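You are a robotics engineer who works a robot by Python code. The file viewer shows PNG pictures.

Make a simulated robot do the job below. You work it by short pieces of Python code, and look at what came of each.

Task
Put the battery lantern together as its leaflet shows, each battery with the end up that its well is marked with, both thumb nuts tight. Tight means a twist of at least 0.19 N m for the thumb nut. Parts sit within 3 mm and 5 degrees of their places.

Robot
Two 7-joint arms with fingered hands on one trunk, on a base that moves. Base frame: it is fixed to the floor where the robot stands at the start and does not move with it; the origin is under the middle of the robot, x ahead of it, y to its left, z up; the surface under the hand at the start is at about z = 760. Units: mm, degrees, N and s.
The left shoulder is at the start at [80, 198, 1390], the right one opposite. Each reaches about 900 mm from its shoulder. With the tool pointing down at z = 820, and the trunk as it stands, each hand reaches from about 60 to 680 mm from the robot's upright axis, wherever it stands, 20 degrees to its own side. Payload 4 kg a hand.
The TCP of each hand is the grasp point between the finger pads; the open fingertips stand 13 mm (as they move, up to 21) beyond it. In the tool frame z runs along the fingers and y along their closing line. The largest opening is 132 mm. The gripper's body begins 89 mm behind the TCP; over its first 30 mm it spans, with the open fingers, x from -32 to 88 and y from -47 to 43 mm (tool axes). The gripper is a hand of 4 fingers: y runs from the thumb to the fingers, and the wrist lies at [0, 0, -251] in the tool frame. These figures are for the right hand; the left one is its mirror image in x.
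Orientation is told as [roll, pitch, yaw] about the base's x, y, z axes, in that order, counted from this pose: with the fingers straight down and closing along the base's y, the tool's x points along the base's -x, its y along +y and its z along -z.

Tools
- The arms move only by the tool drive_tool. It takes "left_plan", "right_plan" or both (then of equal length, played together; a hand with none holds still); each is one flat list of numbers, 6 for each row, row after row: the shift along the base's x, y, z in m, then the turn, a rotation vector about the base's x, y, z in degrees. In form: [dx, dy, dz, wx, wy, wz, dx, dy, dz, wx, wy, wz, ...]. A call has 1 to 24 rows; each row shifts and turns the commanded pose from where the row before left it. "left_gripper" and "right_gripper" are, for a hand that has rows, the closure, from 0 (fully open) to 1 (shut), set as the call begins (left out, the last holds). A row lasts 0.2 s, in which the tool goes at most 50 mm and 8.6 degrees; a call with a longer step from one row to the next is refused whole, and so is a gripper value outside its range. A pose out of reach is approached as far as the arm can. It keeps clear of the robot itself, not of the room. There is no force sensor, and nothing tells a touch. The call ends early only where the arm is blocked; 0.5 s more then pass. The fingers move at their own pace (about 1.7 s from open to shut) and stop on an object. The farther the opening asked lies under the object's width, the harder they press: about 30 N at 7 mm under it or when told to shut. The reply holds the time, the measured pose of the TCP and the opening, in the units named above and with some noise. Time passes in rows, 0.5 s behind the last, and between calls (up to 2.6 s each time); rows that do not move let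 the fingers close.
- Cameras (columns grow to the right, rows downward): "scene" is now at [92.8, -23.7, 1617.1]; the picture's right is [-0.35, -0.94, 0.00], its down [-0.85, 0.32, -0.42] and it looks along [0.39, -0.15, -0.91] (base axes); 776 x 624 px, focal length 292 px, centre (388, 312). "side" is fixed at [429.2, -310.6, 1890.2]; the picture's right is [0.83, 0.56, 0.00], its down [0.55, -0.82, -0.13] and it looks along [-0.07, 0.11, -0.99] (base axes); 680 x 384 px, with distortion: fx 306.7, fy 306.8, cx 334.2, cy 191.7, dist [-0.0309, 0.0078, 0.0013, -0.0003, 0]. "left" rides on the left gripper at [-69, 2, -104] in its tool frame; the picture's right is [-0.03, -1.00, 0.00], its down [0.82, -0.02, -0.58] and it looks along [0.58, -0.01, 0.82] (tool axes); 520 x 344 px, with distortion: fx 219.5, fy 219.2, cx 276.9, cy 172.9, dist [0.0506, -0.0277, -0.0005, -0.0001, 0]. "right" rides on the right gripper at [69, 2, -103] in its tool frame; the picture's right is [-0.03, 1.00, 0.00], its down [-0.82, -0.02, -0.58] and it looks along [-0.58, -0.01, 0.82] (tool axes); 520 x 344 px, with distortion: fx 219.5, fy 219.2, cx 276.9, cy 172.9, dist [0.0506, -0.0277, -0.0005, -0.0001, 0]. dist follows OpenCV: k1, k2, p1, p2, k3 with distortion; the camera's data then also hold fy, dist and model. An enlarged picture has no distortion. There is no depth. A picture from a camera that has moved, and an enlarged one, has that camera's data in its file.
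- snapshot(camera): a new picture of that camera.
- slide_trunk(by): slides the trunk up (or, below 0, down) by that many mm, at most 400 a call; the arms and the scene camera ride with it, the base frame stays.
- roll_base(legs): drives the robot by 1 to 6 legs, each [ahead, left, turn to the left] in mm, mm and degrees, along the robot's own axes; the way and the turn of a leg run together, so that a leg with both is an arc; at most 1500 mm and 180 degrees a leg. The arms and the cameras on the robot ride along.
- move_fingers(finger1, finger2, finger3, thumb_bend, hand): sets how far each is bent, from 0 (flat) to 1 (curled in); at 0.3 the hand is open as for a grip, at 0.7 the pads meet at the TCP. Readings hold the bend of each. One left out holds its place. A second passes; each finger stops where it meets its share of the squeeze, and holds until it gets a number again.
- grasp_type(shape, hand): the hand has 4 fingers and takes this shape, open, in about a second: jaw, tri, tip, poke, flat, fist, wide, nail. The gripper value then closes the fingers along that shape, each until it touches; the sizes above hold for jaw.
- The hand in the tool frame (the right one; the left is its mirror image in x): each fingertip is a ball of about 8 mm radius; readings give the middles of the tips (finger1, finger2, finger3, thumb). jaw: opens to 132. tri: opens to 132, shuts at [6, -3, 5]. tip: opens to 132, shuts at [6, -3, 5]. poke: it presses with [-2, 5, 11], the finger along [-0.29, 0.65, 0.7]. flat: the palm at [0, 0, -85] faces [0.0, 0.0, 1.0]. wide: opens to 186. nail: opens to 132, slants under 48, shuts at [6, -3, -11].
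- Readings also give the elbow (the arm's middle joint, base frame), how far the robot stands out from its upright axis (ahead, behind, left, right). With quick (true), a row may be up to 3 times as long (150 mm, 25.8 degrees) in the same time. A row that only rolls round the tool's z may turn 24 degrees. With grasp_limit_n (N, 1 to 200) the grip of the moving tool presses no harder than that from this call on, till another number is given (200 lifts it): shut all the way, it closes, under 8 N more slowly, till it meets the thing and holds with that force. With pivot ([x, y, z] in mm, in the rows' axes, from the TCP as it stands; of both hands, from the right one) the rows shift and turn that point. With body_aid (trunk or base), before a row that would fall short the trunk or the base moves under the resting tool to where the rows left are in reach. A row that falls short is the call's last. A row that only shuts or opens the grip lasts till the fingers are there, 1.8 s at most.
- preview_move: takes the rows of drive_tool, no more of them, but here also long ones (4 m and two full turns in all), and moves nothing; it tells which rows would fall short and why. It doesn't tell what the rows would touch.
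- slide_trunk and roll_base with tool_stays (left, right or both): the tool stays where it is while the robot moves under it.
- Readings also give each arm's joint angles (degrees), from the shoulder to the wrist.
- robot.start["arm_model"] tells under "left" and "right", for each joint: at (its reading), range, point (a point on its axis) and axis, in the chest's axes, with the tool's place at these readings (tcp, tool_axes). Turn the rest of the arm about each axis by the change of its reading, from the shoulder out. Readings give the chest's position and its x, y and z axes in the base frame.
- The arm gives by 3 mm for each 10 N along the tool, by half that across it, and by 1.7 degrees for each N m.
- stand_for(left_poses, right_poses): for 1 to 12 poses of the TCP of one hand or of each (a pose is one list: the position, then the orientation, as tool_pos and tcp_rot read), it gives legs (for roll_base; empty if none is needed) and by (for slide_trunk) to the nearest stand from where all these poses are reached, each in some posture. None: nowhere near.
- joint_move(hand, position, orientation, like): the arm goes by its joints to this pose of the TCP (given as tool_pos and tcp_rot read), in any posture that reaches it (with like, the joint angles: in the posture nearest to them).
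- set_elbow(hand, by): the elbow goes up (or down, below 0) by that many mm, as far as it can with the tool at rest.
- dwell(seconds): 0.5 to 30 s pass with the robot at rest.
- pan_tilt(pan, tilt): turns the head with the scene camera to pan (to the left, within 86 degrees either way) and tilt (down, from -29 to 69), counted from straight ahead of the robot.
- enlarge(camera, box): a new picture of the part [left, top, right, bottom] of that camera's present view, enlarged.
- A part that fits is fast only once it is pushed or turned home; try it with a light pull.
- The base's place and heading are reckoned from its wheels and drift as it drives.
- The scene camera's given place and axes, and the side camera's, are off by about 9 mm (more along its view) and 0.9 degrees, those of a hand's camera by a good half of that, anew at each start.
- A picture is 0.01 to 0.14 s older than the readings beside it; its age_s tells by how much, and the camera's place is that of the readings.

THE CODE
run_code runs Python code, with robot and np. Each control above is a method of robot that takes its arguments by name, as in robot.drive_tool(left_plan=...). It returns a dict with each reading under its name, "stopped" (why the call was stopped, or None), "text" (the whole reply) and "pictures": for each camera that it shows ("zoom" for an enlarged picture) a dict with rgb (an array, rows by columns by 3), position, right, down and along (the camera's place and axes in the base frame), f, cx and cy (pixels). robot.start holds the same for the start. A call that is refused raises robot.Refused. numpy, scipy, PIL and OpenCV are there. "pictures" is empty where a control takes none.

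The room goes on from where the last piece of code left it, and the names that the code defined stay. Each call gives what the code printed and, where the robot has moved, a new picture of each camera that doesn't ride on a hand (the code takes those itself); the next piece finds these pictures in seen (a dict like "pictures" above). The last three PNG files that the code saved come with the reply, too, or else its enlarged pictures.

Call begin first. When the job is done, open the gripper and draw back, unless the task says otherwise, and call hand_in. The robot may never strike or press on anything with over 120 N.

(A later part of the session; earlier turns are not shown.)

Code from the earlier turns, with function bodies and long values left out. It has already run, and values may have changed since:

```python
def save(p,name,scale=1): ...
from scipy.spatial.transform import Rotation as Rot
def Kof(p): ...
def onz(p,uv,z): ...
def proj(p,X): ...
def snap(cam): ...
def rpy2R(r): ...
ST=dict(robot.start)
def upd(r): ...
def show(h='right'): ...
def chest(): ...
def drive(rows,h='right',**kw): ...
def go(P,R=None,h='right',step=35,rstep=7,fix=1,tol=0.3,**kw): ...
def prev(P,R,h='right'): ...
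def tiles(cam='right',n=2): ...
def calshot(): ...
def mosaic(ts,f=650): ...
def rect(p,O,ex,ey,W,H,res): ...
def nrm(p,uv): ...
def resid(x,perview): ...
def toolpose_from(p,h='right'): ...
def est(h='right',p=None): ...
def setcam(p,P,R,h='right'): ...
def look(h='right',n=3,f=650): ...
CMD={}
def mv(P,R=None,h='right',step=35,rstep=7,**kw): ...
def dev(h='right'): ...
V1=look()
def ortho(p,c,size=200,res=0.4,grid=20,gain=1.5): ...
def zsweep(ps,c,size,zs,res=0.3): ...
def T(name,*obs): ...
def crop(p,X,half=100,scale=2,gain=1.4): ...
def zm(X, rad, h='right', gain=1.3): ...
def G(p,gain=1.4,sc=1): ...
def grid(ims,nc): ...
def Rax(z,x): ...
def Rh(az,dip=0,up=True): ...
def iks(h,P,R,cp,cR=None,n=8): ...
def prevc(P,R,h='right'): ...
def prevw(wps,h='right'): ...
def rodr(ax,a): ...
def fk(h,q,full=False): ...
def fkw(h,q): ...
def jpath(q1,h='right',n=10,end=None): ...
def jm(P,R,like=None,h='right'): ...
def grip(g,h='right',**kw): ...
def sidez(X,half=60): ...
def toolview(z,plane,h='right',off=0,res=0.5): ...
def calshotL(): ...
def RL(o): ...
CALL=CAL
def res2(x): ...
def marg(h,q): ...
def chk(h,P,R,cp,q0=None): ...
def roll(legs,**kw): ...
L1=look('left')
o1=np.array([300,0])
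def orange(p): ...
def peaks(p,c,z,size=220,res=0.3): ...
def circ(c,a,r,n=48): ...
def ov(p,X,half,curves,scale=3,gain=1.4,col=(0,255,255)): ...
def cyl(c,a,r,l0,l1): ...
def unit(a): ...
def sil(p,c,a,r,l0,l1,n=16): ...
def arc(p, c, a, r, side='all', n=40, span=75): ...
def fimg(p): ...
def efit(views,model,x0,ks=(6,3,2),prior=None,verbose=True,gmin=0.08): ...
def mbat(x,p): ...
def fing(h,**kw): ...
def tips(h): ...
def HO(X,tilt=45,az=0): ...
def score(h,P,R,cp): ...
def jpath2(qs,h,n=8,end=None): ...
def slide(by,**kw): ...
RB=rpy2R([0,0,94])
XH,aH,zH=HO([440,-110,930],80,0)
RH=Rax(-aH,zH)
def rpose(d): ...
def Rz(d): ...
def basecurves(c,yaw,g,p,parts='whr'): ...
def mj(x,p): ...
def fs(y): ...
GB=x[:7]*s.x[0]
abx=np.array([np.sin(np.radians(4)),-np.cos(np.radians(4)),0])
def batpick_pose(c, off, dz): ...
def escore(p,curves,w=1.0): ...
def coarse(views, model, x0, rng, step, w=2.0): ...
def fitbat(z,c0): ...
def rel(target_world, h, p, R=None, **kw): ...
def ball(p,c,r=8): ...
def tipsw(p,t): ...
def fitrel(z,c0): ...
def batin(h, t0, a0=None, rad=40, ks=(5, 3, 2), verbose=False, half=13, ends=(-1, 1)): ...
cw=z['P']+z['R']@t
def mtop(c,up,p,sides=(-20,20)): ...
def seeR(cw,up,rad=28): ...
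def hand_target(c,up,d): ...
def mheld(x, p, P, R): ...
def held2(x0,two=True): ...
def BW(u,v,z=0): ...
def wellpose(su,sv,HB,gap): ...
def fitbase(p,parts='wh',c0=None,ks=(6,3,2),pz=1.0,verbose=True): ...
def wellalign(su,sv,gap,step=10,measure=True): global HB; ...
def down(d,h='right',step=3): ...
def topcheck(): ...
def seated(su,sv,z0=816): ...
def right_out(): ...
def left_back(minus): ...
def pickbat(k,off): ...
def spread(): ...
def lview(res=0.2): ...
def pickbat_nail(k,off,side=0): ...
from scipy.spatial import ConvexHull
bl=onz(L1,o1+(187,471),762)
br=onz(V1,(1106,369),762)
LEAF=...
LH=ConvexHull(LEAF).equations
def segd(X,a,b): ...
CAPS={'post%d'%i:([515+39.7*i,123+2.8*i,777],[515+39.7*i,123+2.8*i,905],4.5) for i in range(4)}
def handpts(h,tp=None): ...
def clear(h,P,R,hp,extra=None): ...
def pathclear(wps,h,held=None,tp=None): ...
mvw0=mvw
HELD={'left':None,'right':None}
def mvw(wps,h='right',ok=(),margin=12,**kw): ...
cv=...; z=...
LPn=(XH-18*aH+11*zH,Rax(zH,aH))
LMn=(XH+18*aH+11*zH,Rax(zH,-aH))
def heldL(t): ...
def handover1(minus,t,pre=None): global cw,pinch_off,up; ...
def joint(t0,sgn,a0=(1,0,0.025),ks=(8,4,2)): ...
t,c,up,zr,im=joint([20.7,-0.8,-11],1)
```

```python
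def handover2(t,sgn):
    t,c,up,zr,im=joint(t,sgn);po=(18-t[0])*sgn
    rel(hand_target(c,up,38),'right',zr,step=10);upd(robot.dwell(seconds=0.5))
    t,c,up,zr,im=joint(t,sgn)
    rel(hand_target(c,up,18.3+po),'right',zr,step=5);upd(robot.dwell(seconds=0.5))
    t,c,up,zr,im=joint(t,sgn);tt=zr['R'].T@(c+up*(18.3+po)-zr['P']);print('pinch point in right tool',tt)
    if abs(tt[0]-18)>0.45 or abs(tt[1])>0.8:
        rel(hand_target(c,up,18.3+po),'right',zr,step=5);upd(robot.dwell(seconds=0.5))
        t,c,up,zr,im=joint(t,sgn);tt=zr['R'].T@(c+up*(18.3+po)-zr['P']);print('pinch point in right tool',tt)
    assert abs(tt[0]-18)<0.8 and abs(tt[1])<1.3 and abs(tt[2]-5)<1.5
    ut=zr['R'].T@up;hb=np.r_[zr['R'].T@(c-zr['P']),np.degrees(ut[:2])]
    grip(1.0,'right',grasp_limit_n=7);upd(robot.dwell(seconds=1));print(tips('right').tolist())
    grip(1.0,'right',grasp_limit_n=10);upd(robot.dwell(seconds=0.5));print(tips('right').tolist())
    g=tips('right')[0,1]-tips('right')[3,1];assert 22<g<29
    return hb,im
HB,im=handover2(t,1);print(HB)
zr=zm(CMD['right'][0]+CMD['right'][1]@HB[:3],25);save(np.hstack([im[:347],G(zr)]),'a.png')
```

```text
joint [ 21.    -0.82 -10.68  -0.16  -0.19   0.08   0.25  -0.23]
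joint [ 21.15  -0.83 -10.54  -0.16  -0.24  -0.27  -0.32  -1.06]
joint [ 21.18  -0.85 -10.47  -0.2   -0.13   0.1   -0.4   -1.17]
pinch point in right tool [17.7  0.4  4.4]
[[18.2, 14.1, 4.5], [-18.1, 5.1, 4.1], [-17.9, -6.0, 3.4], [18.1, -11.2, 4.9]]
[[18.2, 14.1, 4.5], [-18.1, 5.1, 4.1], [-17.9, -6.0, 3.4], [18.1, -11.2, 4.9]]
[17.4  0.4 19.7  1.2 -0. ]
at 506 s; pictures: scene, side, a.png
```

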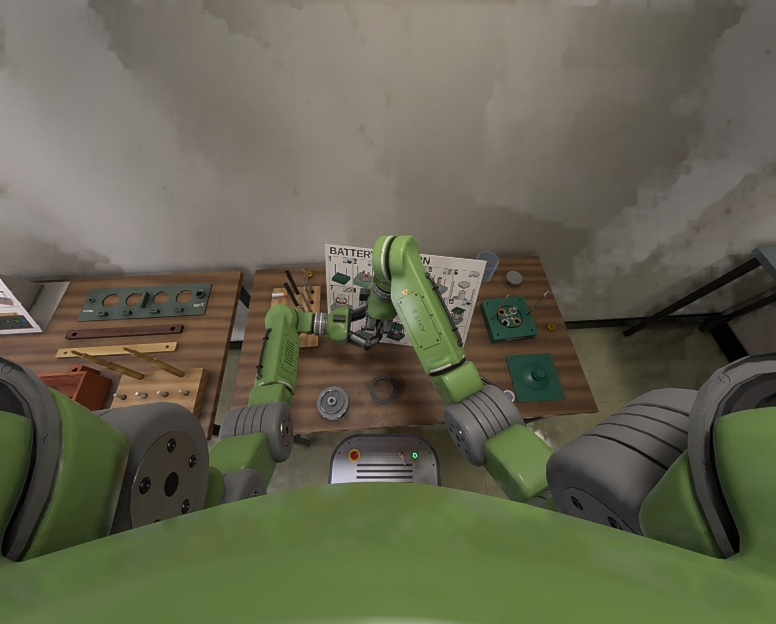

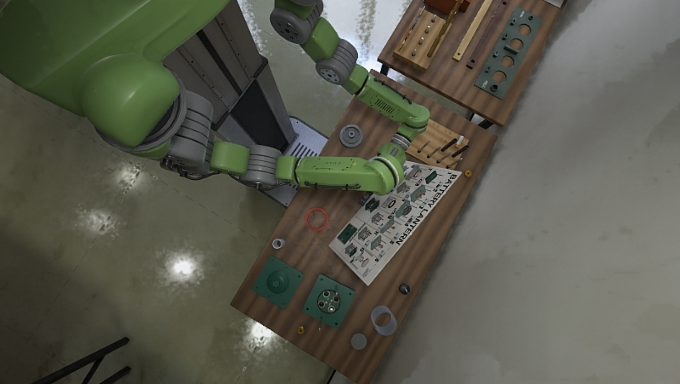

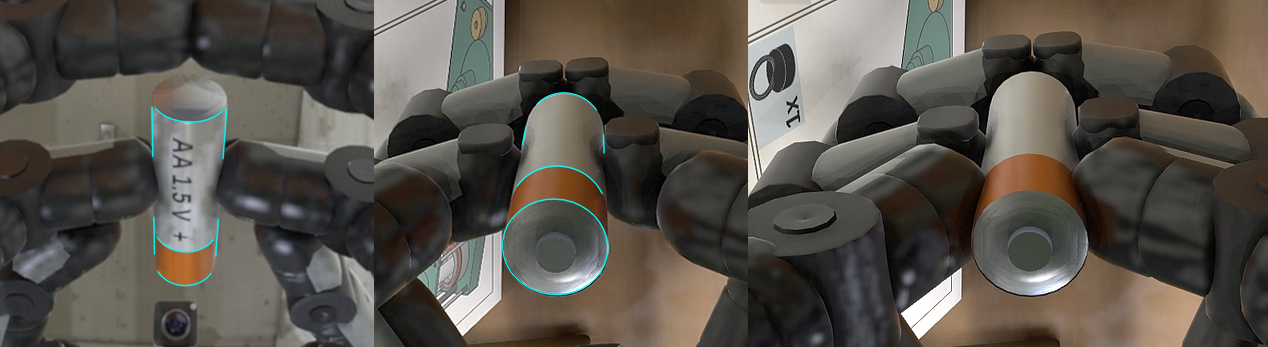

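```python
def heldpts(HB): return np.array([np.r_[HB[:3]+[0,0,d],7.5] for d in(-18,-9,0,9,18)])
def release_and_go(su,sv):
    global HB
    grip(0.75,'left',grasp_limit_n=30);upd(robot.dwell(seconds=0.5));print(tips('left')[:,1],tips('right')[:,1])
    assert np.abs(tips('left')[:,1]).min()>19
    mv(CMD['right'][0]+aH*60,None,'right',step=7);HELD['right']=heldpts(HB)
    HB,ims=held2(HB,False)
    Pw,Rw=wellpose(su,sv,HB,170)
    w=[([470,-270,1025],[0,-5,90]),([480,-420,1025],[0,0,90])]
    if sv>0: w+=[([470,-480,1025],[0,0,0])]
    mvw(w+[(Pw,Rw)],'right',step=20,rstep=7)
    g=tips('right')[0,1]-tips('right')[3,1];assert 22<g<29
    Pw,Rw=wellpose(su,sv,HB,70);mvw([(Pw,Rw)],step=15,margin=6);upd(robot.dwell(seconds=0.5))
    wellalign(su,sv,12);wellalign(su,sv,4,4);ims=wellalign(su,sv,3,4)
    print({k:round(v) for k,v in clear('right',CMD['right'][0]-[0,0,21],CMD['right'][1],handpts('right')).items() if v<25})
    return np.hstack(ims)
save(release_and_go(-1,-1),'a.png')
```

```text
[ 23.5  24.7 -24.9 -24.4] [ 14.1   5.1  -6.  -11.2]
fit [17.19  1.35 19.77  0.88  0.58] med 0.17 ok 1.0
fit [17.13  1.33 19.89  0.94  0.34] med 0.22 ok 1.0
fit [ 538.38 -511.65  796.61] med 0.18 ok 0.88
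bottom rel. well [-2.8 -0.5 72.6] tilt [ 0.1 -0.1]
fit [17.15  1.35 19.88  0.89  0.3 ] med 0.18 ok 0.97
fit [ 538.09 -511.62  797.02] med 0.37 ok 0.81
bottom rel. well [-0.5  0.1 11.7] tilt [-0.1  0.2]
fit [17.15  1.37 19.88  0.9   0.35] med 0.16 ok 0.99
fit [ 538.23 -511.66  796.37] med 0.3 ok 0.88
bottom rel. well [-0.4  0.3  3.8] tilt [ 0.  -0.1]
{'rod+1': 4, 'rod-1': 4}
at 523 s; pictures: scene, side, a.png
```

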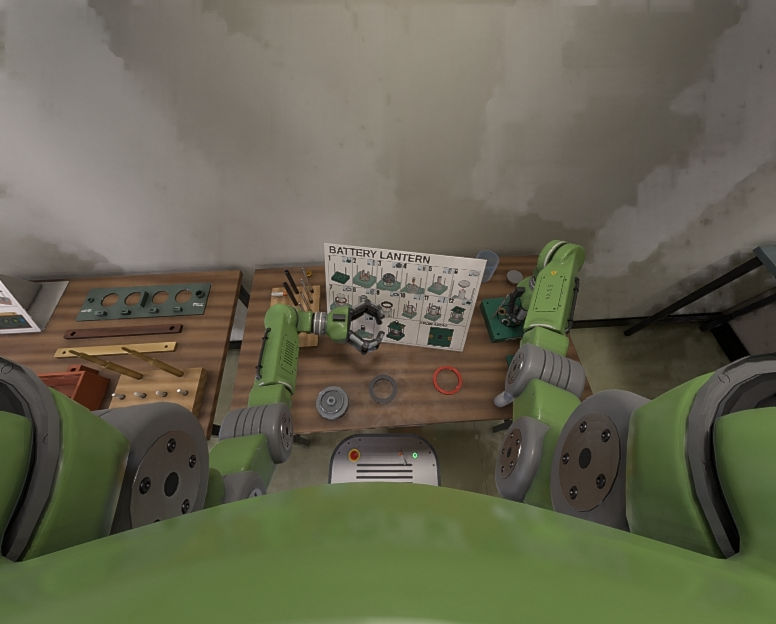

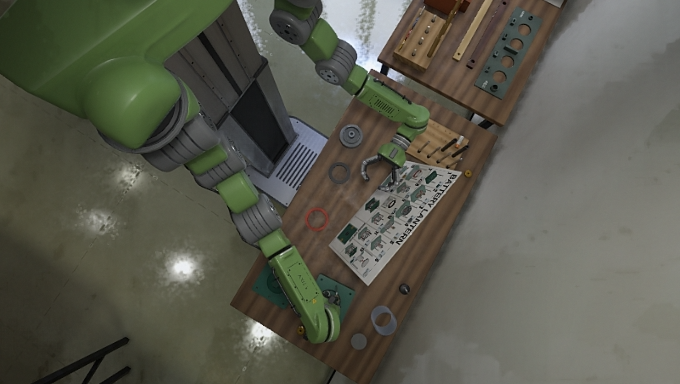

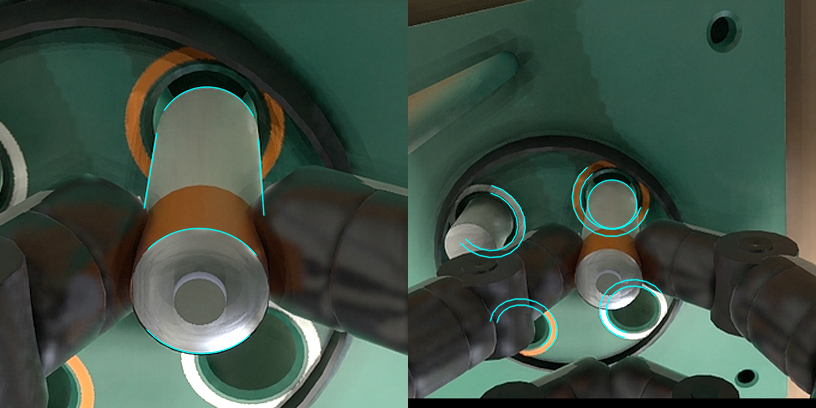

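```python
def insert_release(ds=(7,6,5)):
    for d in ds:
        down(d);z=topcheck()
    grip(0.83,'right',grasp_limit_n=30);upd(robot.dwell(seconds=1));HELD['right']=None
    mv(CMD['right'][0]+[0,0,50],None,step=8);upd(robot.dwell(seconds=0.5))
    return G(zm(BW(0,0,10),45))
im1=insert_release();right_out()
left_back(False)
c,t,z=pickbat_nail(3,-3,0)
assert t[2]<-8.8 and abs(t[1])<2
def closelift(t):
    mv(CMD['left'][0]+[0,0,0.8],None,'left')
    grip(1.0,'left',grasp_limit_n=7);upd(robot.dwell(seconds=1.5));print(tips('left').tolist())
    mv(CMD['left'][0]+[0,0,9],None,'left',step=3);upd(robot.dwell(seconds=0.5));t,a_,z=heldL(t);return t,z
t,z=closelift(t);save(np.hstack([im1,G(z)]),'a.png')
```

```text
top shift in hand [-0.1 -0.   0.1] dev [-2.8 -0.3  3. ] [[18.2, 14.1, 4.5], [18.1, -11.2, 4.9]]
top shift in hand [-0.1 -0.   0.3] dev [-3.5 -0.2  2.6] [[18.2, 14.1, 4.5], [18.1, -11.2, 4.9]]
top shift in hand [-0.  -0.   0.1] dev [-3.4 -0.3  2.2] [[18.2, 14.1, 4.5], [18.1, -11.2, 4.9]]
[[-17.8, 18.2, -10.6], [18.7, 18.5, -11.7], [17.8, -18.1, -10.9], [-18.1, -17.8, -10.9]]
fit [625.92 233.03 783.46   3.96] med 0.19 ok 1.0
fit [625.1  232.56 782.87   4.  ] med 0.14 ok 1.0
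[20.7 -2.6  6.3]
left pos [621.1 252.6 788.4] rot [-0.3  0.2 93.7] open 19.8 q [  18.2   51.5   -3.9   19.3   22.5  -78.5 -172.4] t 549.3
time_s: 549.3
left_tool_pos: [621.1, 252.6, 788.4]
left_tcp_rot: [-0.3, 0.2, 93.7]
left_opening: 19.8
left_shape: nail
left_bend: [0.7, 0.7, 0.7, 0.54]
left_fingertips: [[-17.8, 18.2, -10.6], [18.7, 1
Traceback (most recent call last):
  File "code76", line 10, in <module>
    c,t,z=pickbat_nail(3,-3,0)
          ~~~~~~~~~~~~^^^^^^^^
  File "code69", line 13, in pickbat_nail
    rel(pp(c,-1.2),'left',z,step=4);upd(robot.dwell(seconds=0.5))
    ~~~^^^^^^^^^^^^^^^^^^^^^^^^^^^^
  File "code46", line 24, in rel
    return mv(CMD[h][0]+np.array(target_world)-p['P'],R,h,**kw)
  File "code12", line 30, in mv
    show(h);print(r['text'][:200]);CMD[h]=pose(h);raise RuntimeError('stopped/far '+str(r['stopped'])+str(e)+str(w))
                                                  ^^^^^^^^^^^^^^^^^^^^^^^^^^^^^^^^^^^^^^^^^^^^^^^^^^^^^^^^^^^^^^^^^^
RuntimeError: stopped/far None[  3.8  -1.1 -22.5][0.2 0.3 0.3]
at 549 s; pictures: scene, side, 1123_zoom.png, 1137_zoom.png, 1141_zoom.png
```

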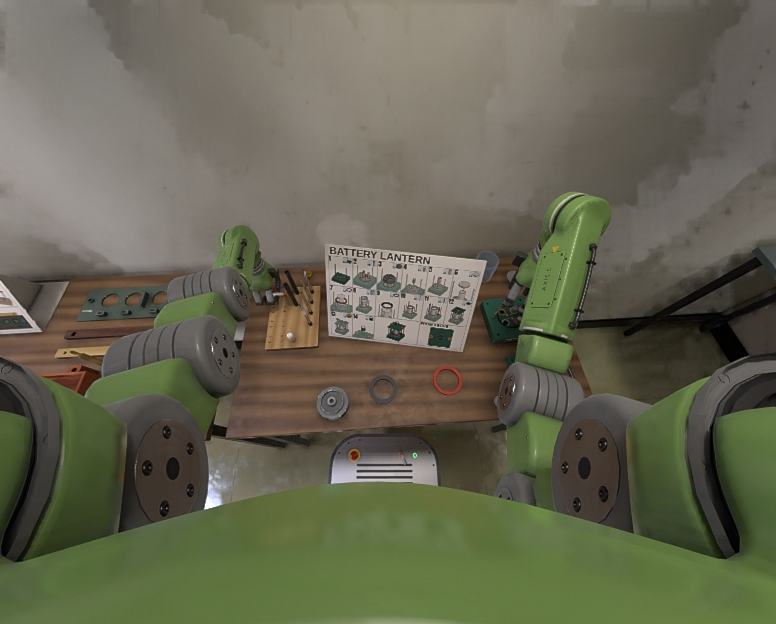

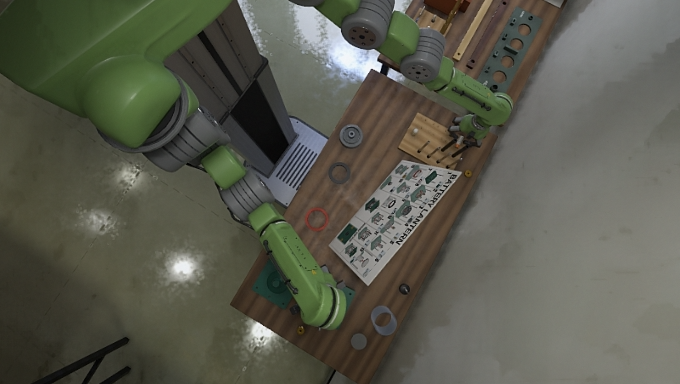

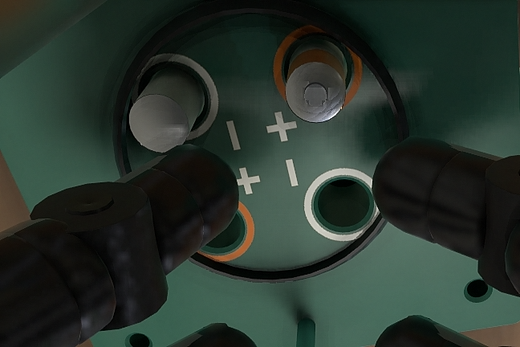

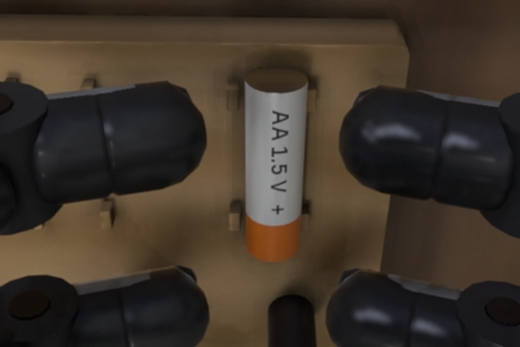

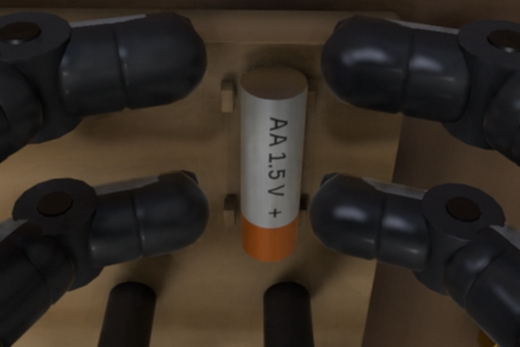

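```python
r=drive([[-0.005,0,0.015,0,0,0]]*2,'left');upd(robot.dwell(seconds=0.5));show('left')
def sync(h):
    P,R=est(h);CMD[h]=(P,R)
sync('left');sync('right')
slide(-70,tool_stays='both');print(dev('left'),dev('right'));show('left');show('right')
```

```text
left pos [610.4 253.3 820.4] rot [-0.4  0.2 93.7] open 19.8 q [  18.6   33.    17.    29.5   28.6  -94.3 -166.6] t 550.7
chest [20.7, -114.1, 1354.6] None
[ 0.3 -0.5  1.5 -0.  -0.   0. ] [ 0.  -1.9  0.8  0.1  0.1 -0. ]
left pos [610.9 253.3 821.1] rot [-0.4  0.2 93.7] open 19.8 q [  18.6   30.4   17.4   39.5   33.3 -104.9 -161.8] t 553.8
right pos [ 487.4 -439.7 1007.6] rot [-0.3  0.2 62. ] open 29.4 q [ 18.1 -17.6  82.8  51.1 113.  155.9 -57.1] t 553.8
at 554 s; pictures: scene, side
```

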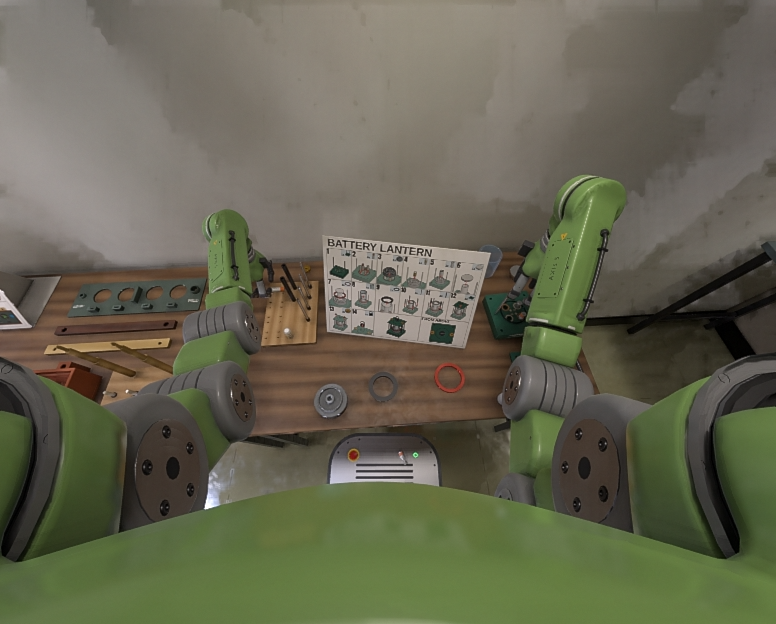

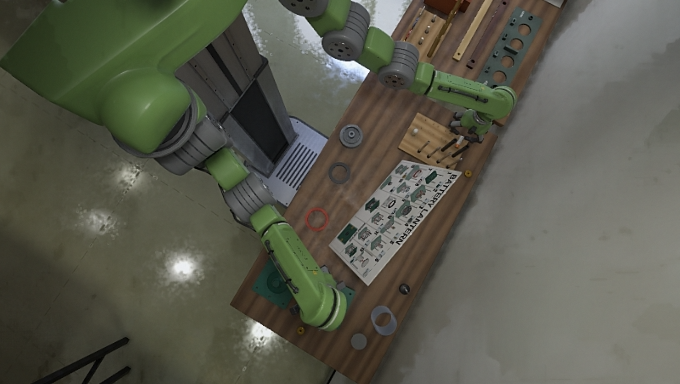

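```python
def pp(c,dz,off=-3): return c+(off-18)*abx+np.array([0,0,-9.7+dz])
c0=np.array([625,232.6,783.5]);t_=prevw([(pp(c0,-8),RB)],'left');print(t_)
if not t_.startswith('every'):
    mvw([([470,-420,950],[0,0,62])]);slide(-40,tool_stays='both');print(prevw([(pp(c0,-8),RB)],'left'))
z=zm(c0,42,'left');x=fitbat(z,c0)
rel(pp(x[:3],12),'left',z,R=RB,step=8);upd(robot.dwell(seconds=0.5))
z=zm(c0,40,'left');x=fitbat(z,x[:3]);c,t=fitrel(z,x[:3]);print(t);show('left')
rel(pp(c,-1.2),'left',z,step=4);upd(robot.dwell(seconds=0.5))
z=zm(c0,40,'left');c,t=fitrel(z,c);print('at tray',t,z['P'],CMD['left'][0]);show('left')
def closelift(t):
    mv(CMD['left'][0]+[0,0,0.8],None,'left')
    grip(1.0,'left',grasp_limit_n=7);upd(robot.dwell(seconds=1.5));print(tips('left').tolist())
    mv(CMD['left'][0]+[0,0,9],None,'left',step=3);upd(robot.dwell(seconds=0.5));t,a_,z=heldL(t);return t,z
if t[2]<-8.8 and abs(t[1])<2: t,z=closelift(t)
save(G(z),'a.png')
```

```text
every row is in reach
fit [625.45 232.5  783.92   4.02] med 0.18 ok 0.99
fit [625.34 233.37 783.15   4.13] med 0.17 ok 1.0
[21.3  0.4  2.9]
left pos [624.1 254.2 785.9] rot [-0.2  0.1 94.4] open 19.8 q [  18.2   42.6    5.1   28.8   27.1  -90.8 -167.2] t 555.9
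at tray [ 20.9   0.5 -10.2] [625.4 253.5 772.5] [623.4 253.7 770.9]
left pos [625.  253.1 772.5] rot [-0.2  0.1 94.1] open 19.8 q [  18.2   47.6   -0.3   24.6   24.9  -85.  -169.5] t 557.7
[[-17.8, 4.0, -12.1], [18.8, 13.4, -12.3], [18.1, -12.3, -11.7], [-18.6, -6.2, -12.2]]
fit [ 20.43   0.33 -11.29   0.9   -0.07] med 0.21 ok 0.98
at 564 s; pictures: scene, side, a.png
```

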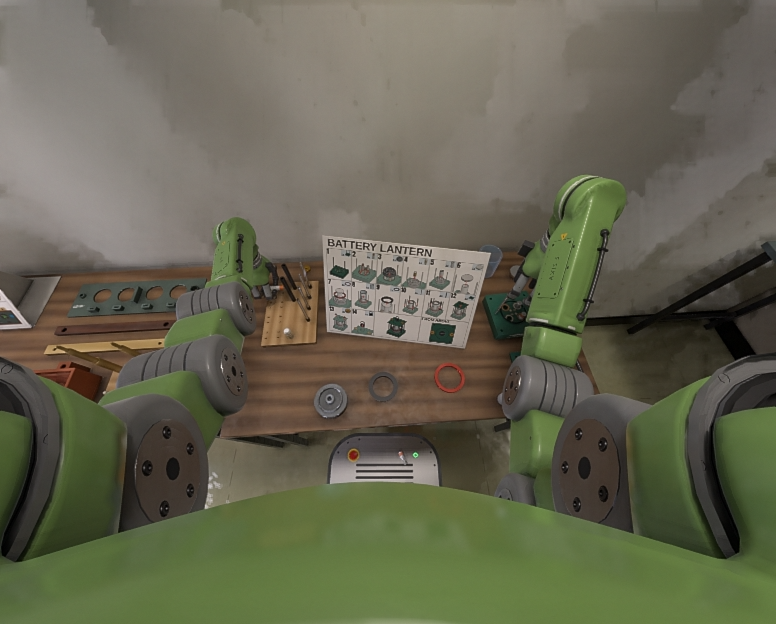

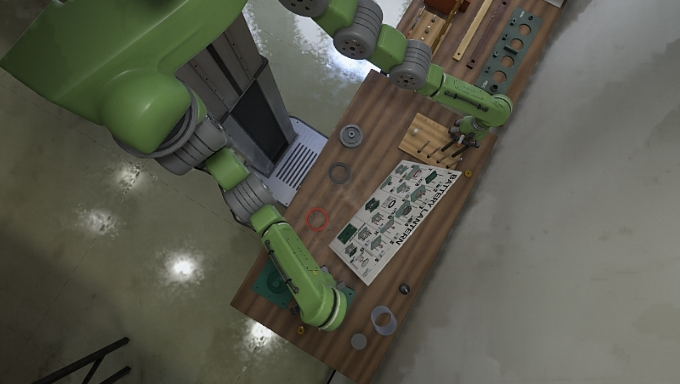

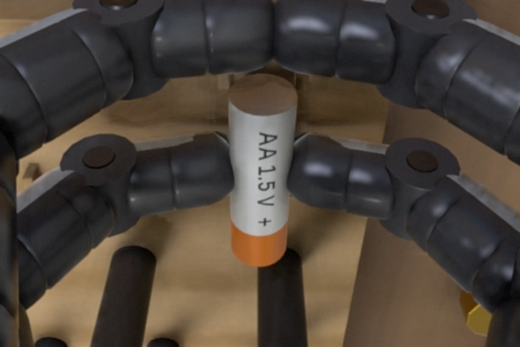

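```python
mvw([(CMD['left'][0]+[0,0,20],None),(CMD['left'][0]+[-40,25,160],None)],'left',ok=('table',),step=12)
slide(70,tool_stays='both')
def carry(minus,t,w=None):
    if w is None: w=[([450,260,980],rpy2R([0,0,180])),([450,130,970],rpy2R([0,0,270])),LMn] if minus else [([467,260,960],RB),LPn]
    for ww in w:
        mvw([ww],'left',step=15,rstep=4);assert tips('left')[1,1]-tips('left')[2,1]>20
    mvw([([470,-270,1005],[0,-5,75]),(rpose(72),RH)],'right',step=25);upd(robot.dwell(seconds=0.5))
carry(False,t)
HB,im=handover2([20.7,0.3,-11],1);print(HB)
zr=zm(CMD['right'][0]+CMD['right'][1]@HB[:3],25);save(np.hstack([im[:347],G(zr)]),'a.png',0.8)
```

```text
chest [21.2, -114.9, 1367.2] None
joint [ 20.56   0.27 -11.03   0.11  -0.41  -0.79   0.03  -1.05]
joint [ 20.63   0.26 -10.9    0.05  -0.4   -0.99   0.72  -0.66]
joint [ 20.88   0.24 -10.65   0.05  -0.46  -1.64   0.58  -0.35]
pinch point in right tool [17.2  0.2  5.2]
joint [ 21.05   0.23 -10.52   0.09  -0.52  -0.85   0.68  -0.87]
pinch point in right tool [18.3  0.3  4.6]
[[18.2, 13.9, 4.9], [-18.1, 5.1, 4.3], [-18.1, -6.4, 4.6], [18.4, -11.8, 4.7]]
[[18.2, 13.9, 4.9], [-18.3, 4.7, 4.5], [-18.1, -6.4, 4.6], [17.7, -10.7, 6.5]]
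[18.2  0.3 20.3  0.5 -0. ]
at 591 s; pictures: scene, side, a.png
```

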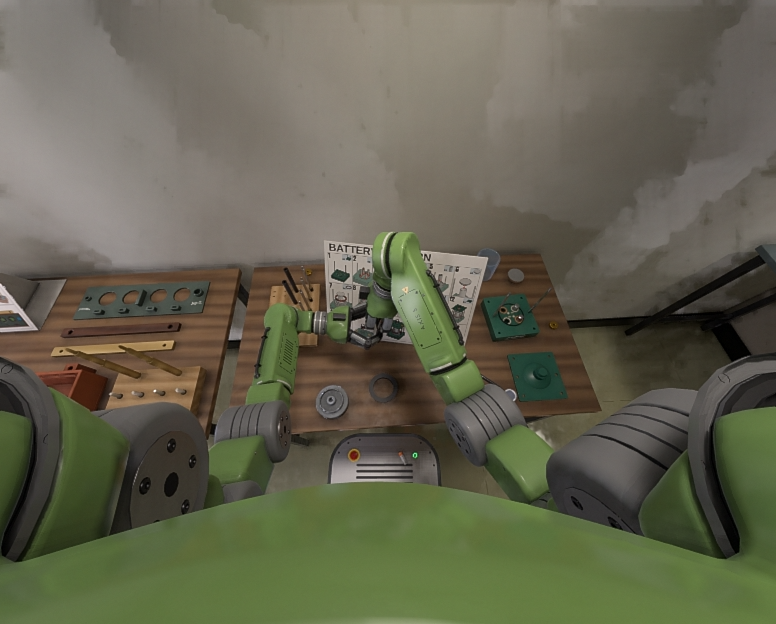

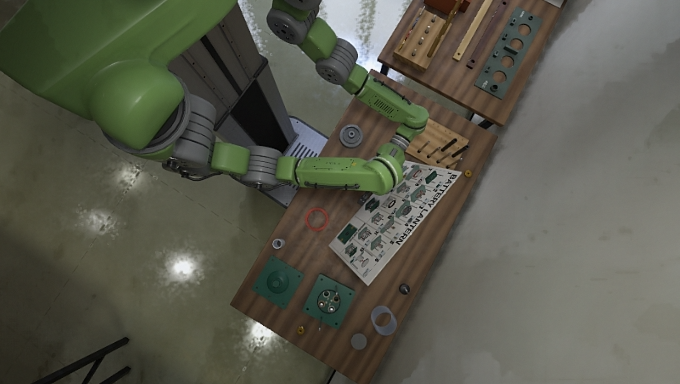

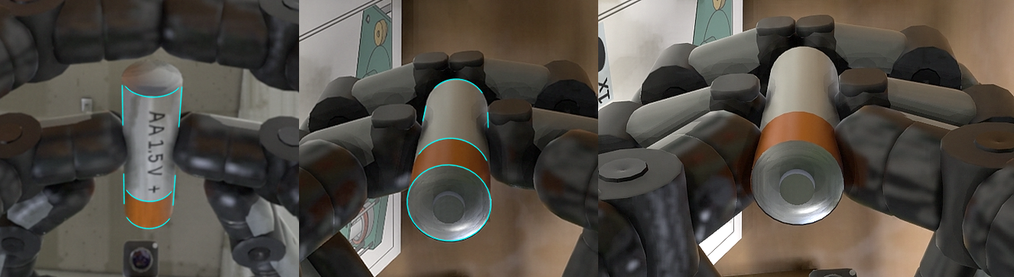

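```python
save(release_and_go(1,1),'a.png');show()
```

```text
[ 24.4  23.9 -26.4 -23.8] [ 13.9   4.7  -6.4 -10.7]
fit [18.41  0.78 20.27  0.56  0.07] med 0.19 ok 1.0
fit [18.41  0.82 20.3   0.64  0.35] med 0.2 ok 0.99
fit [ 539.17 -510.76  797.49] med 0.25 ok 0.93
bottom rel. well [ 0.8 -3.6 69.2] tilt [0.2 0. ]
fit [18.46  0.87 20.31  0.64  1.84] med 0.19 ok 1.0
fit [ 538.87 -510.55  796.67] med 0.29 ok 0.9
bottom rel. well [-1.2  0.  12.4] tilt [ 1.6 -0.1]
fit [18.48  0.74 20.28  0.67  2.35] med 0.22 ok 1.0
fit [ 538.63 -511.55  796.91] med 0.31 ok 0.9
bottom rel. well [-0.1 -0.1  4. ] tilt [0.4 0.3]
{'rod+1': 4, 'rod-1': 7}
right pos [ 552.1 -508.6  844.6] rot [  2.    0.6 -90.6] open 4.1 q [ 24.1  15.9  22.4  58.2 142.7 116.3 117.8] t 612.3
at 612 s; pictures: scene, side, a.png
```

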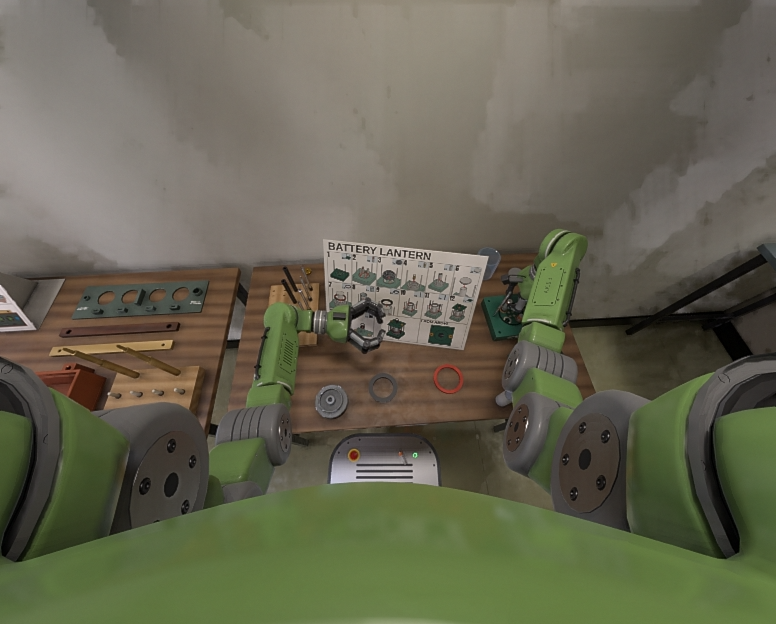

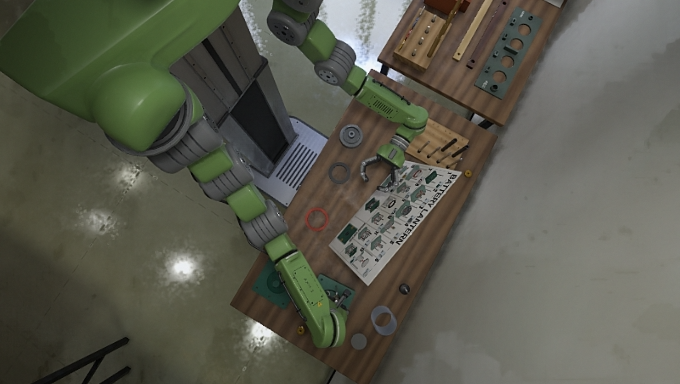

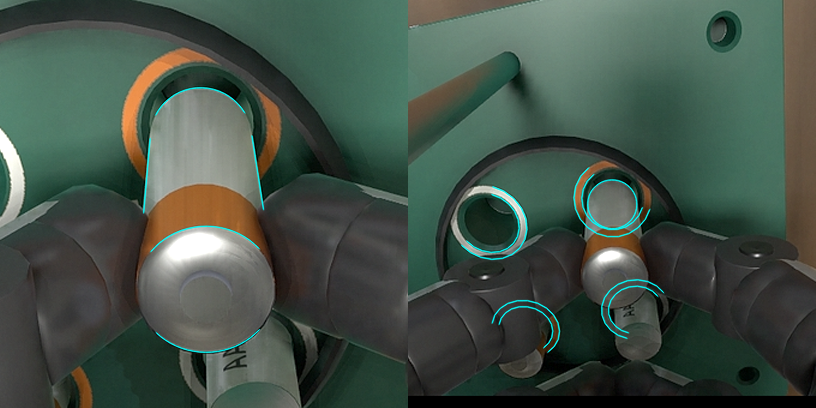

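```python
def insert2():
    down(6);topcheck();down(4);topcheck()
    fing('right',finger2=0.6,finger3=0.6)
    if np.abs(tips('right')[1:3,1]).min()<18: fing('right',finger2=0.6,finger3=0.6)
    print(tips('right').tolist())
    if np.abs(tips('right')[1:3,1]).min()>=17: down(7);topcheck()
    grip(0.83,'right',grasp_limit_n=30);upd(robot.dwell(seconds=1));HELD['right']=None
    mv(CMD['right'][0]+[0,0,50],None,step=8);upd(robot.dwell(seconds=0.5))
    return G(zm(BW(0,0,10),45))
im=insert2();save(im,'a.png')
P=CMD['right'][0].copy();P[2]=1000;mvw([(P,None)],margin=4,step=20);mvw([([480,-500,1005],[0,0,0])]);grip(0.77,'right')
left_back(False);show('left');show()
```

```text
top shift in hand [-0.1 -0.1  0.3] dev [ 1.  -3.5 -0.3] [[18.2, 14.5, 5.5], [18.2, -11.4, 4.8]]
top shift in hand [ 0.2 -0.3 -0.2] dev [ 0.8 -3.2 -0.5] [[18.2, 12.7, 6.0], [18.2, -11.4, 4.8]]
[[18.2, 12.7, 6.0], [-18.2, 20.7, 5.2], [-18.5, -24.2, 4.7], [18.2, -11.4, 4.8]]
top shift in hand [0.  0.8 0.2] dev [ 1.2 -3.4  0.9] [[18.8, 14.7, 5.5], [17.7, -10.2, 6.0]]
left pos [467.1 261.8 960.5] rot [-0.2  0.5 93.9] open 32.3 q [  26.3  -12.3   61.3   64.5   62.3 -149.8 -140.4] t 631.3
right pos [ 482.4 -502.1 1003.5] rot [ 0.2 -0.1  0. ] open 29.2 q [ 26.5 -13.6  80.9  44.5 121.8 145.8   5.1] t 631.3
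at 631 s; pictures: scene, side, a.png
```

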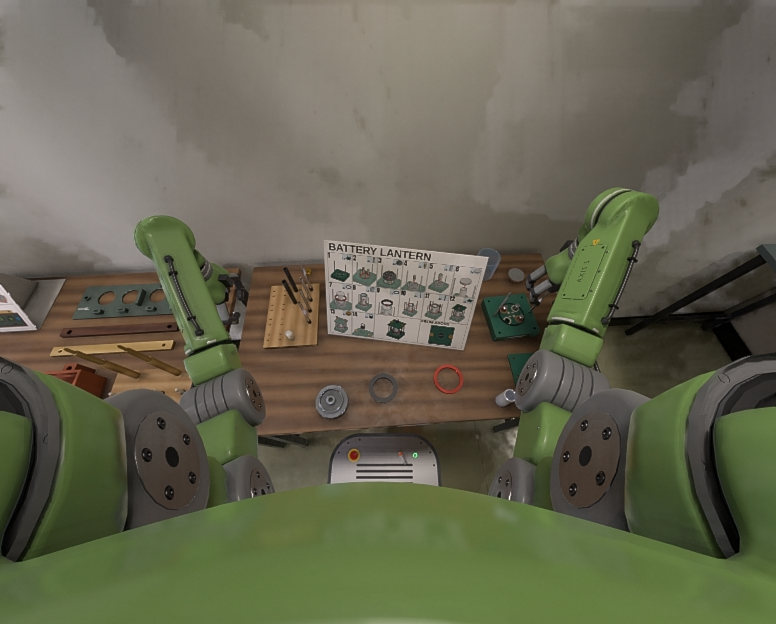

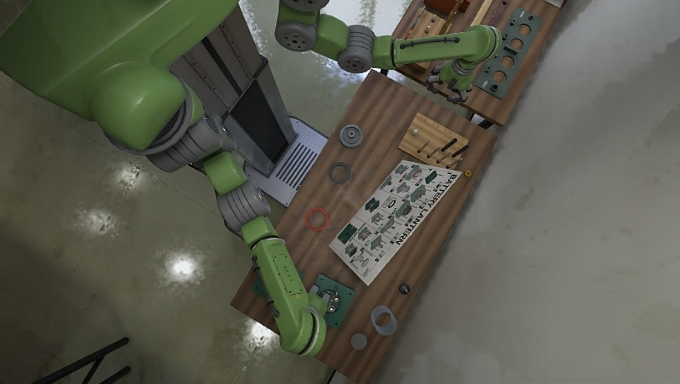

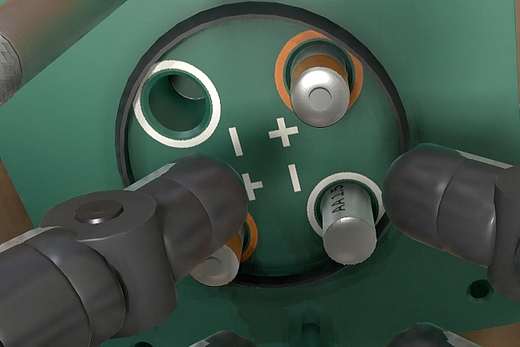

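```python
for zz in(215,260,330):
    print(zz,prevw([([300,100,700],rpy2R([0,0,60])),([175,-170,zz],rpy2R([0,0,27]))],'left')[-260:])
    try: print(robot.stand_for(left_poses=[[175,-170,zz,0,0,27]])['text'])
    except Exception as e: print(e)
```

```text
215 left hand would fall short: row 1, 2 (row 1: joint 7 at its end (1 is at the shoulder); short by 119.0 mm and 12.0 degrees; no clear posture reaches the last pose from here; with body_aid the robot looks for a place from which the rows are in reach)
legs: [[-150.0, -150.0, 0.0]]
by: -500.0
260 left hand would fall short: row 1, 2 (row 1: joint 7 at its end (1 is at the shoulder); short by 119.0 mm and 12.0 degrees; the last pose is in reach with the trunk moved by -350.0 mm; with body_aid the robot looks for a place from which the rows are in reach)
legs: []
by: -500.0
330 left hand would fall short: row 1, 2 (row 1: joint 7 at its end (1 is at the shoulder); short by 119.0 mm and 12.0 degrees; the last pose is in reach with the trunk moved by -250.0 mm; with body_aid the robot looks for a place from which the rows are in reach)
legs: []
by: -400.0
at 631 s; pictures: scene, side
```

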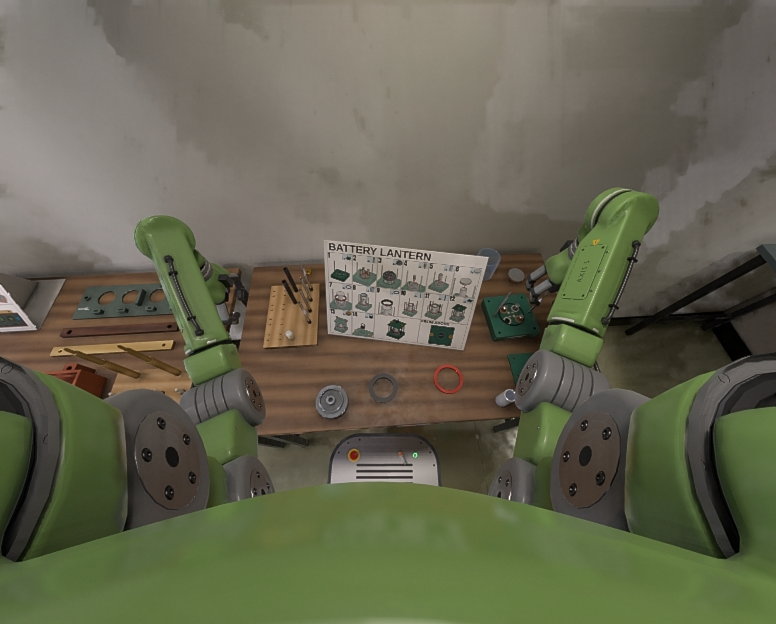

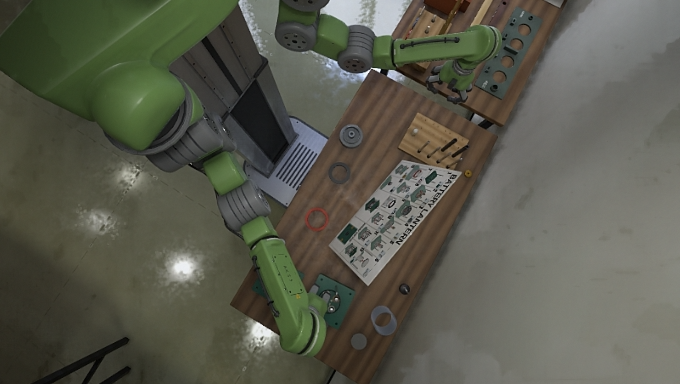

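```python
for zz in(220,225,230,235,240,245,250):
    print(zz,robot.stand_for(left_poses=[[175,-170,zz,0,0,27]])['text'].replace('\n',' '))
Sn=snap('scene');u,v=proj(Sn,[155,-177,215]);b=robot.enlarge(camera='scene',box=[u-62,v-50,u+62,v+50])['pictures']['zoom']
u,v=proj(Sn,[155,-177,215]);b2=robot.enlarge(camera='scene',box=[u-20,v-16,u+20,v+16])['pictures']['zoom'];print(b2['f'],b2['rgb'].shape)
save(G(b2,1.2),'a.png')
```

```text
220 legs: [[-150.0, -150.0, 0.0]] by: -500.0
225 legs: [[-150.0, -150.0, 0.0]] by: -500.0
230 legs: [[-150.0, -150.0, 0.0]] by: -500.0
235 legs: [[-150.0, -150.0, 0.0]] by: -500.0
240 legs: [[-150.0, -150.0, 0.0]] by: -500.0
245 legs: [[-150.0, -150.0, 0.0]] by: -500.0
250 legs: [[-150.0, 0.0, 0.0]] by: -500.0
4679.8 (624, 776, 3)
at 631 s; pictures: scene, side, a.png
```

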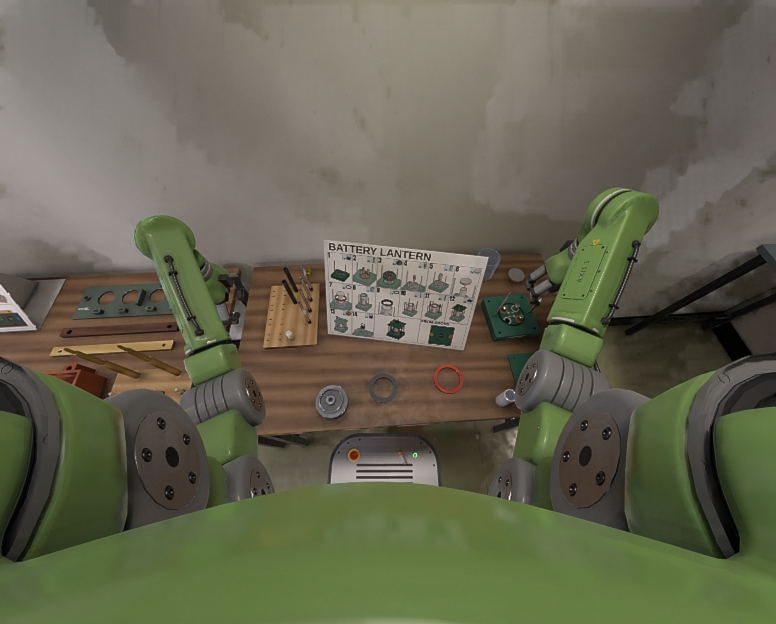

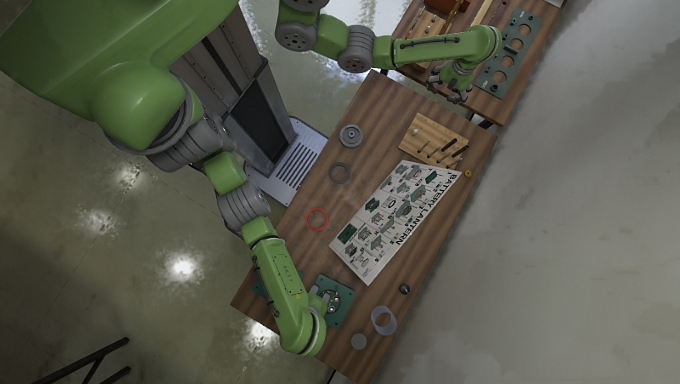

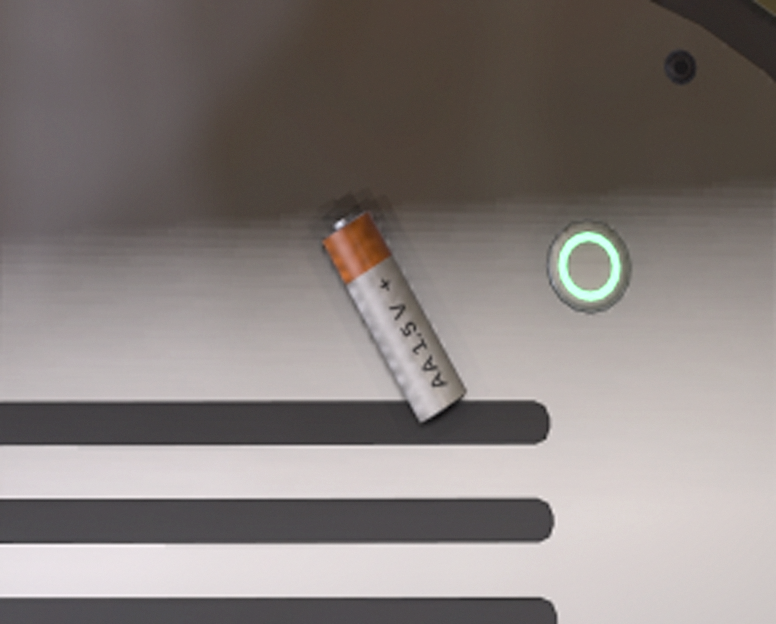

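```python
b2['cx']-=.5;b2['cy']-=.5
c0=onz(b2,(393,316),215)
def mb(x,p):
    a=np.array([np.cos(np.radians(x[3])),np.sin(np.radians(x[3])),0]);c=x[:3]
    return sil(p,c,a,7.04,-20,20)+[arc(p,c+a*e,a,7.04,'near',span=60) for e in(-24.1,12.2,24.1)]
x=efit([b2],mb,np.r_[c0,27],ks=(8,5,3,3),prior=[99,99,99,9]);print(onz(b2,(393,316),x[2]))
for zz in(252,255,258):print(zz,robot.stand_for(left_poses=[[175,-170,zz,0,0,27]])['text'].replace('\n',' '))
print(ST['left_shape'],tips('left').tolist())
for zz in(235,245,255,265,275):print('R',zz,robot.stand_for(right_poses=[[150,-180,zz,0,0,27]])['text'].replace('\n',' '))
```

```text
fit [ 152.85 -176.12  268.67   30.32] med 0.26 ok 1.0
[ 152.7 -176.   268.7]
252 legs: [] by: -500.0
255 legs: [] by: -500.0
258 legs: [] by: -500.0
nail [[-17.6, 24.4, -11.5], [17.6, 23.9, -11.0], [18.0, -26.4, -11.3], [-18.8, -23.8, -11.1]]
R 235 legs: [[-75.0, 225.0, 0.0]] by: -400.0
R 245 legs: [[-150.0, 150.0, 0.0]] by: -400.0
R 255 legs: [[-150.0, 150.0, 0.0]] by: -400.0
R 265 legs: [[-150.0, 75.0, 0.0]] by: -400.0
R 275 legs: [] by: -400.0
at 631 s; pictures: scene, side
```

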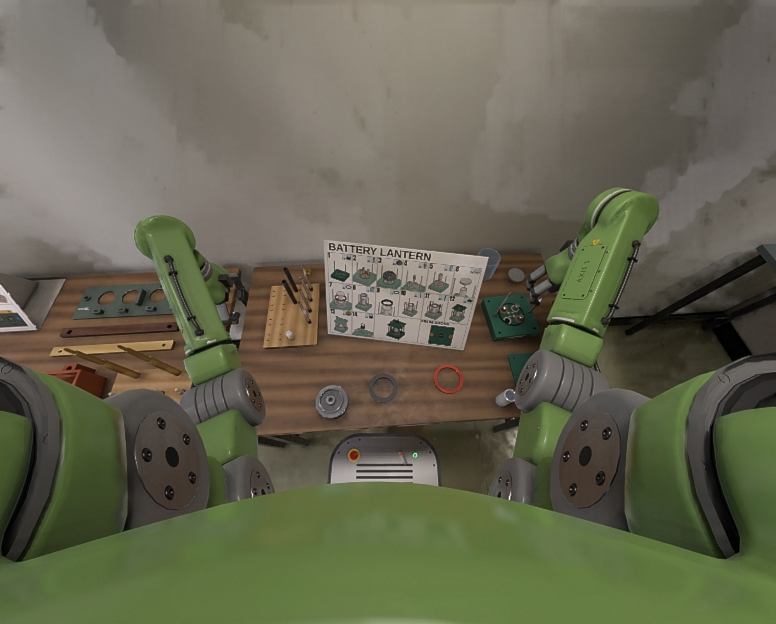

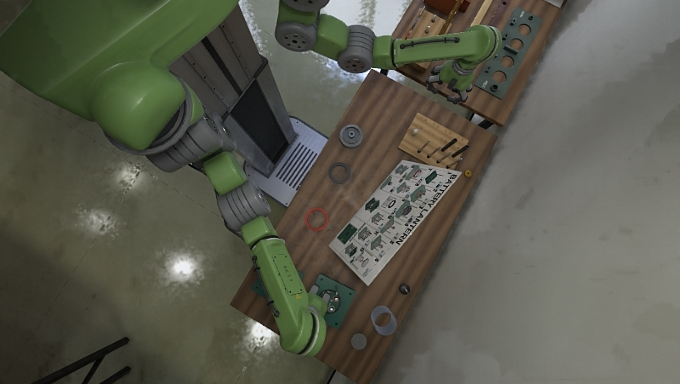

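```python
BASE0=np.array(ST['chest position'])
roll([[-260,-150,0]]);print(ST['chest position'])
Sn=snap('scene');cp,cR=chest();Xb=np.array([152.8,-176.1,260])+np.r_[(cp-BASE0)[:2],0]
u,v=proj(Sn,Xb);b2=robot.enlarge(camera='scene',box=[u-40,v-32,u+40,v+32])['pictures']['zoom'];save(G(b2,1.2),'a.png',0.6)
show('left');show()
```

```text
base [  14.2 -113.     0.2] -> [-238.9, -263.2, 0.0] None
[-235.4, -260.0, 1371.3]
left pos [211.3 115.7 960.3] rot [-0.3  0.3 93.9] open 32.3 q [  26.2  -12.4   61.2   64.7   62.1 -149.7 -140.5] t 634.5
right pos [ 226.7 -647.9 1004.7] rot [ 0.1 -0.1  0.1] open 29.2 q [ 26.4 -13.5  80.9  44.5 121.8 145.8   5.2] t 634.5
at 635 s; pictures: scene, side, a.png
```

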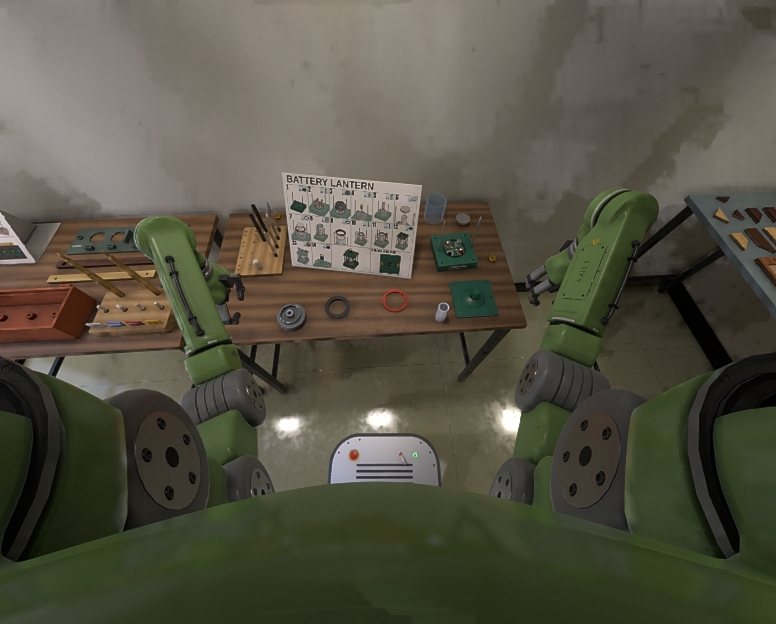

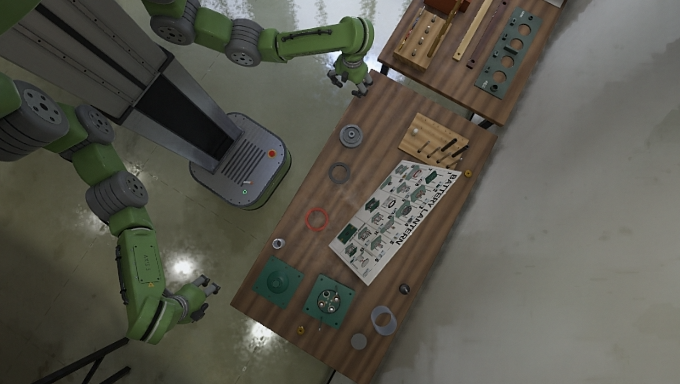

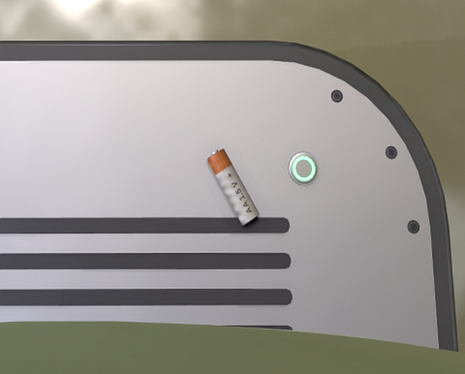

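```python
mvw([([60,-780,950],[0,0,-20])],'right');mvw([([80,80,880],rpy2R([0,0,120]))],'left')
slide(-400);show('left');show()
Xb=onz(b2,np.array([233,187])/0.6,255);print(Xb)
RD=rpy2R([0,0,30]);aD=np.array([np.cos(np.radians(30)),np.sin(np.radians(30)),0])
w=[([70,-120,450],rpy2R([0,0,80])),(Xb+18*aD+[0,0,130],RD)]
print(prevw(w,'left'),ST['trunk travel left (down, up)'])
```

```text
chest [-236.6, -261.7, 1193.5] None
left pos [ 80.3  81.5 699.5] rot [  0.3  -0.2 120. ] open 32.3 q [  31.2  -38.    52.9   89.9   48.8 -132.8 -132.5] t 641.7
right pos [  59.5 -780.4  770.6] rot [ -0.1   0.2 -20.1] open 29.0 q [ 55.9 -24.   76.5  54.9 128.  137.1   2.3] t 641.7
[-102.  -321.8  255. ]
every row is in reach [-601.0, 239.0]
at 642 s; pictures: scene, side
```

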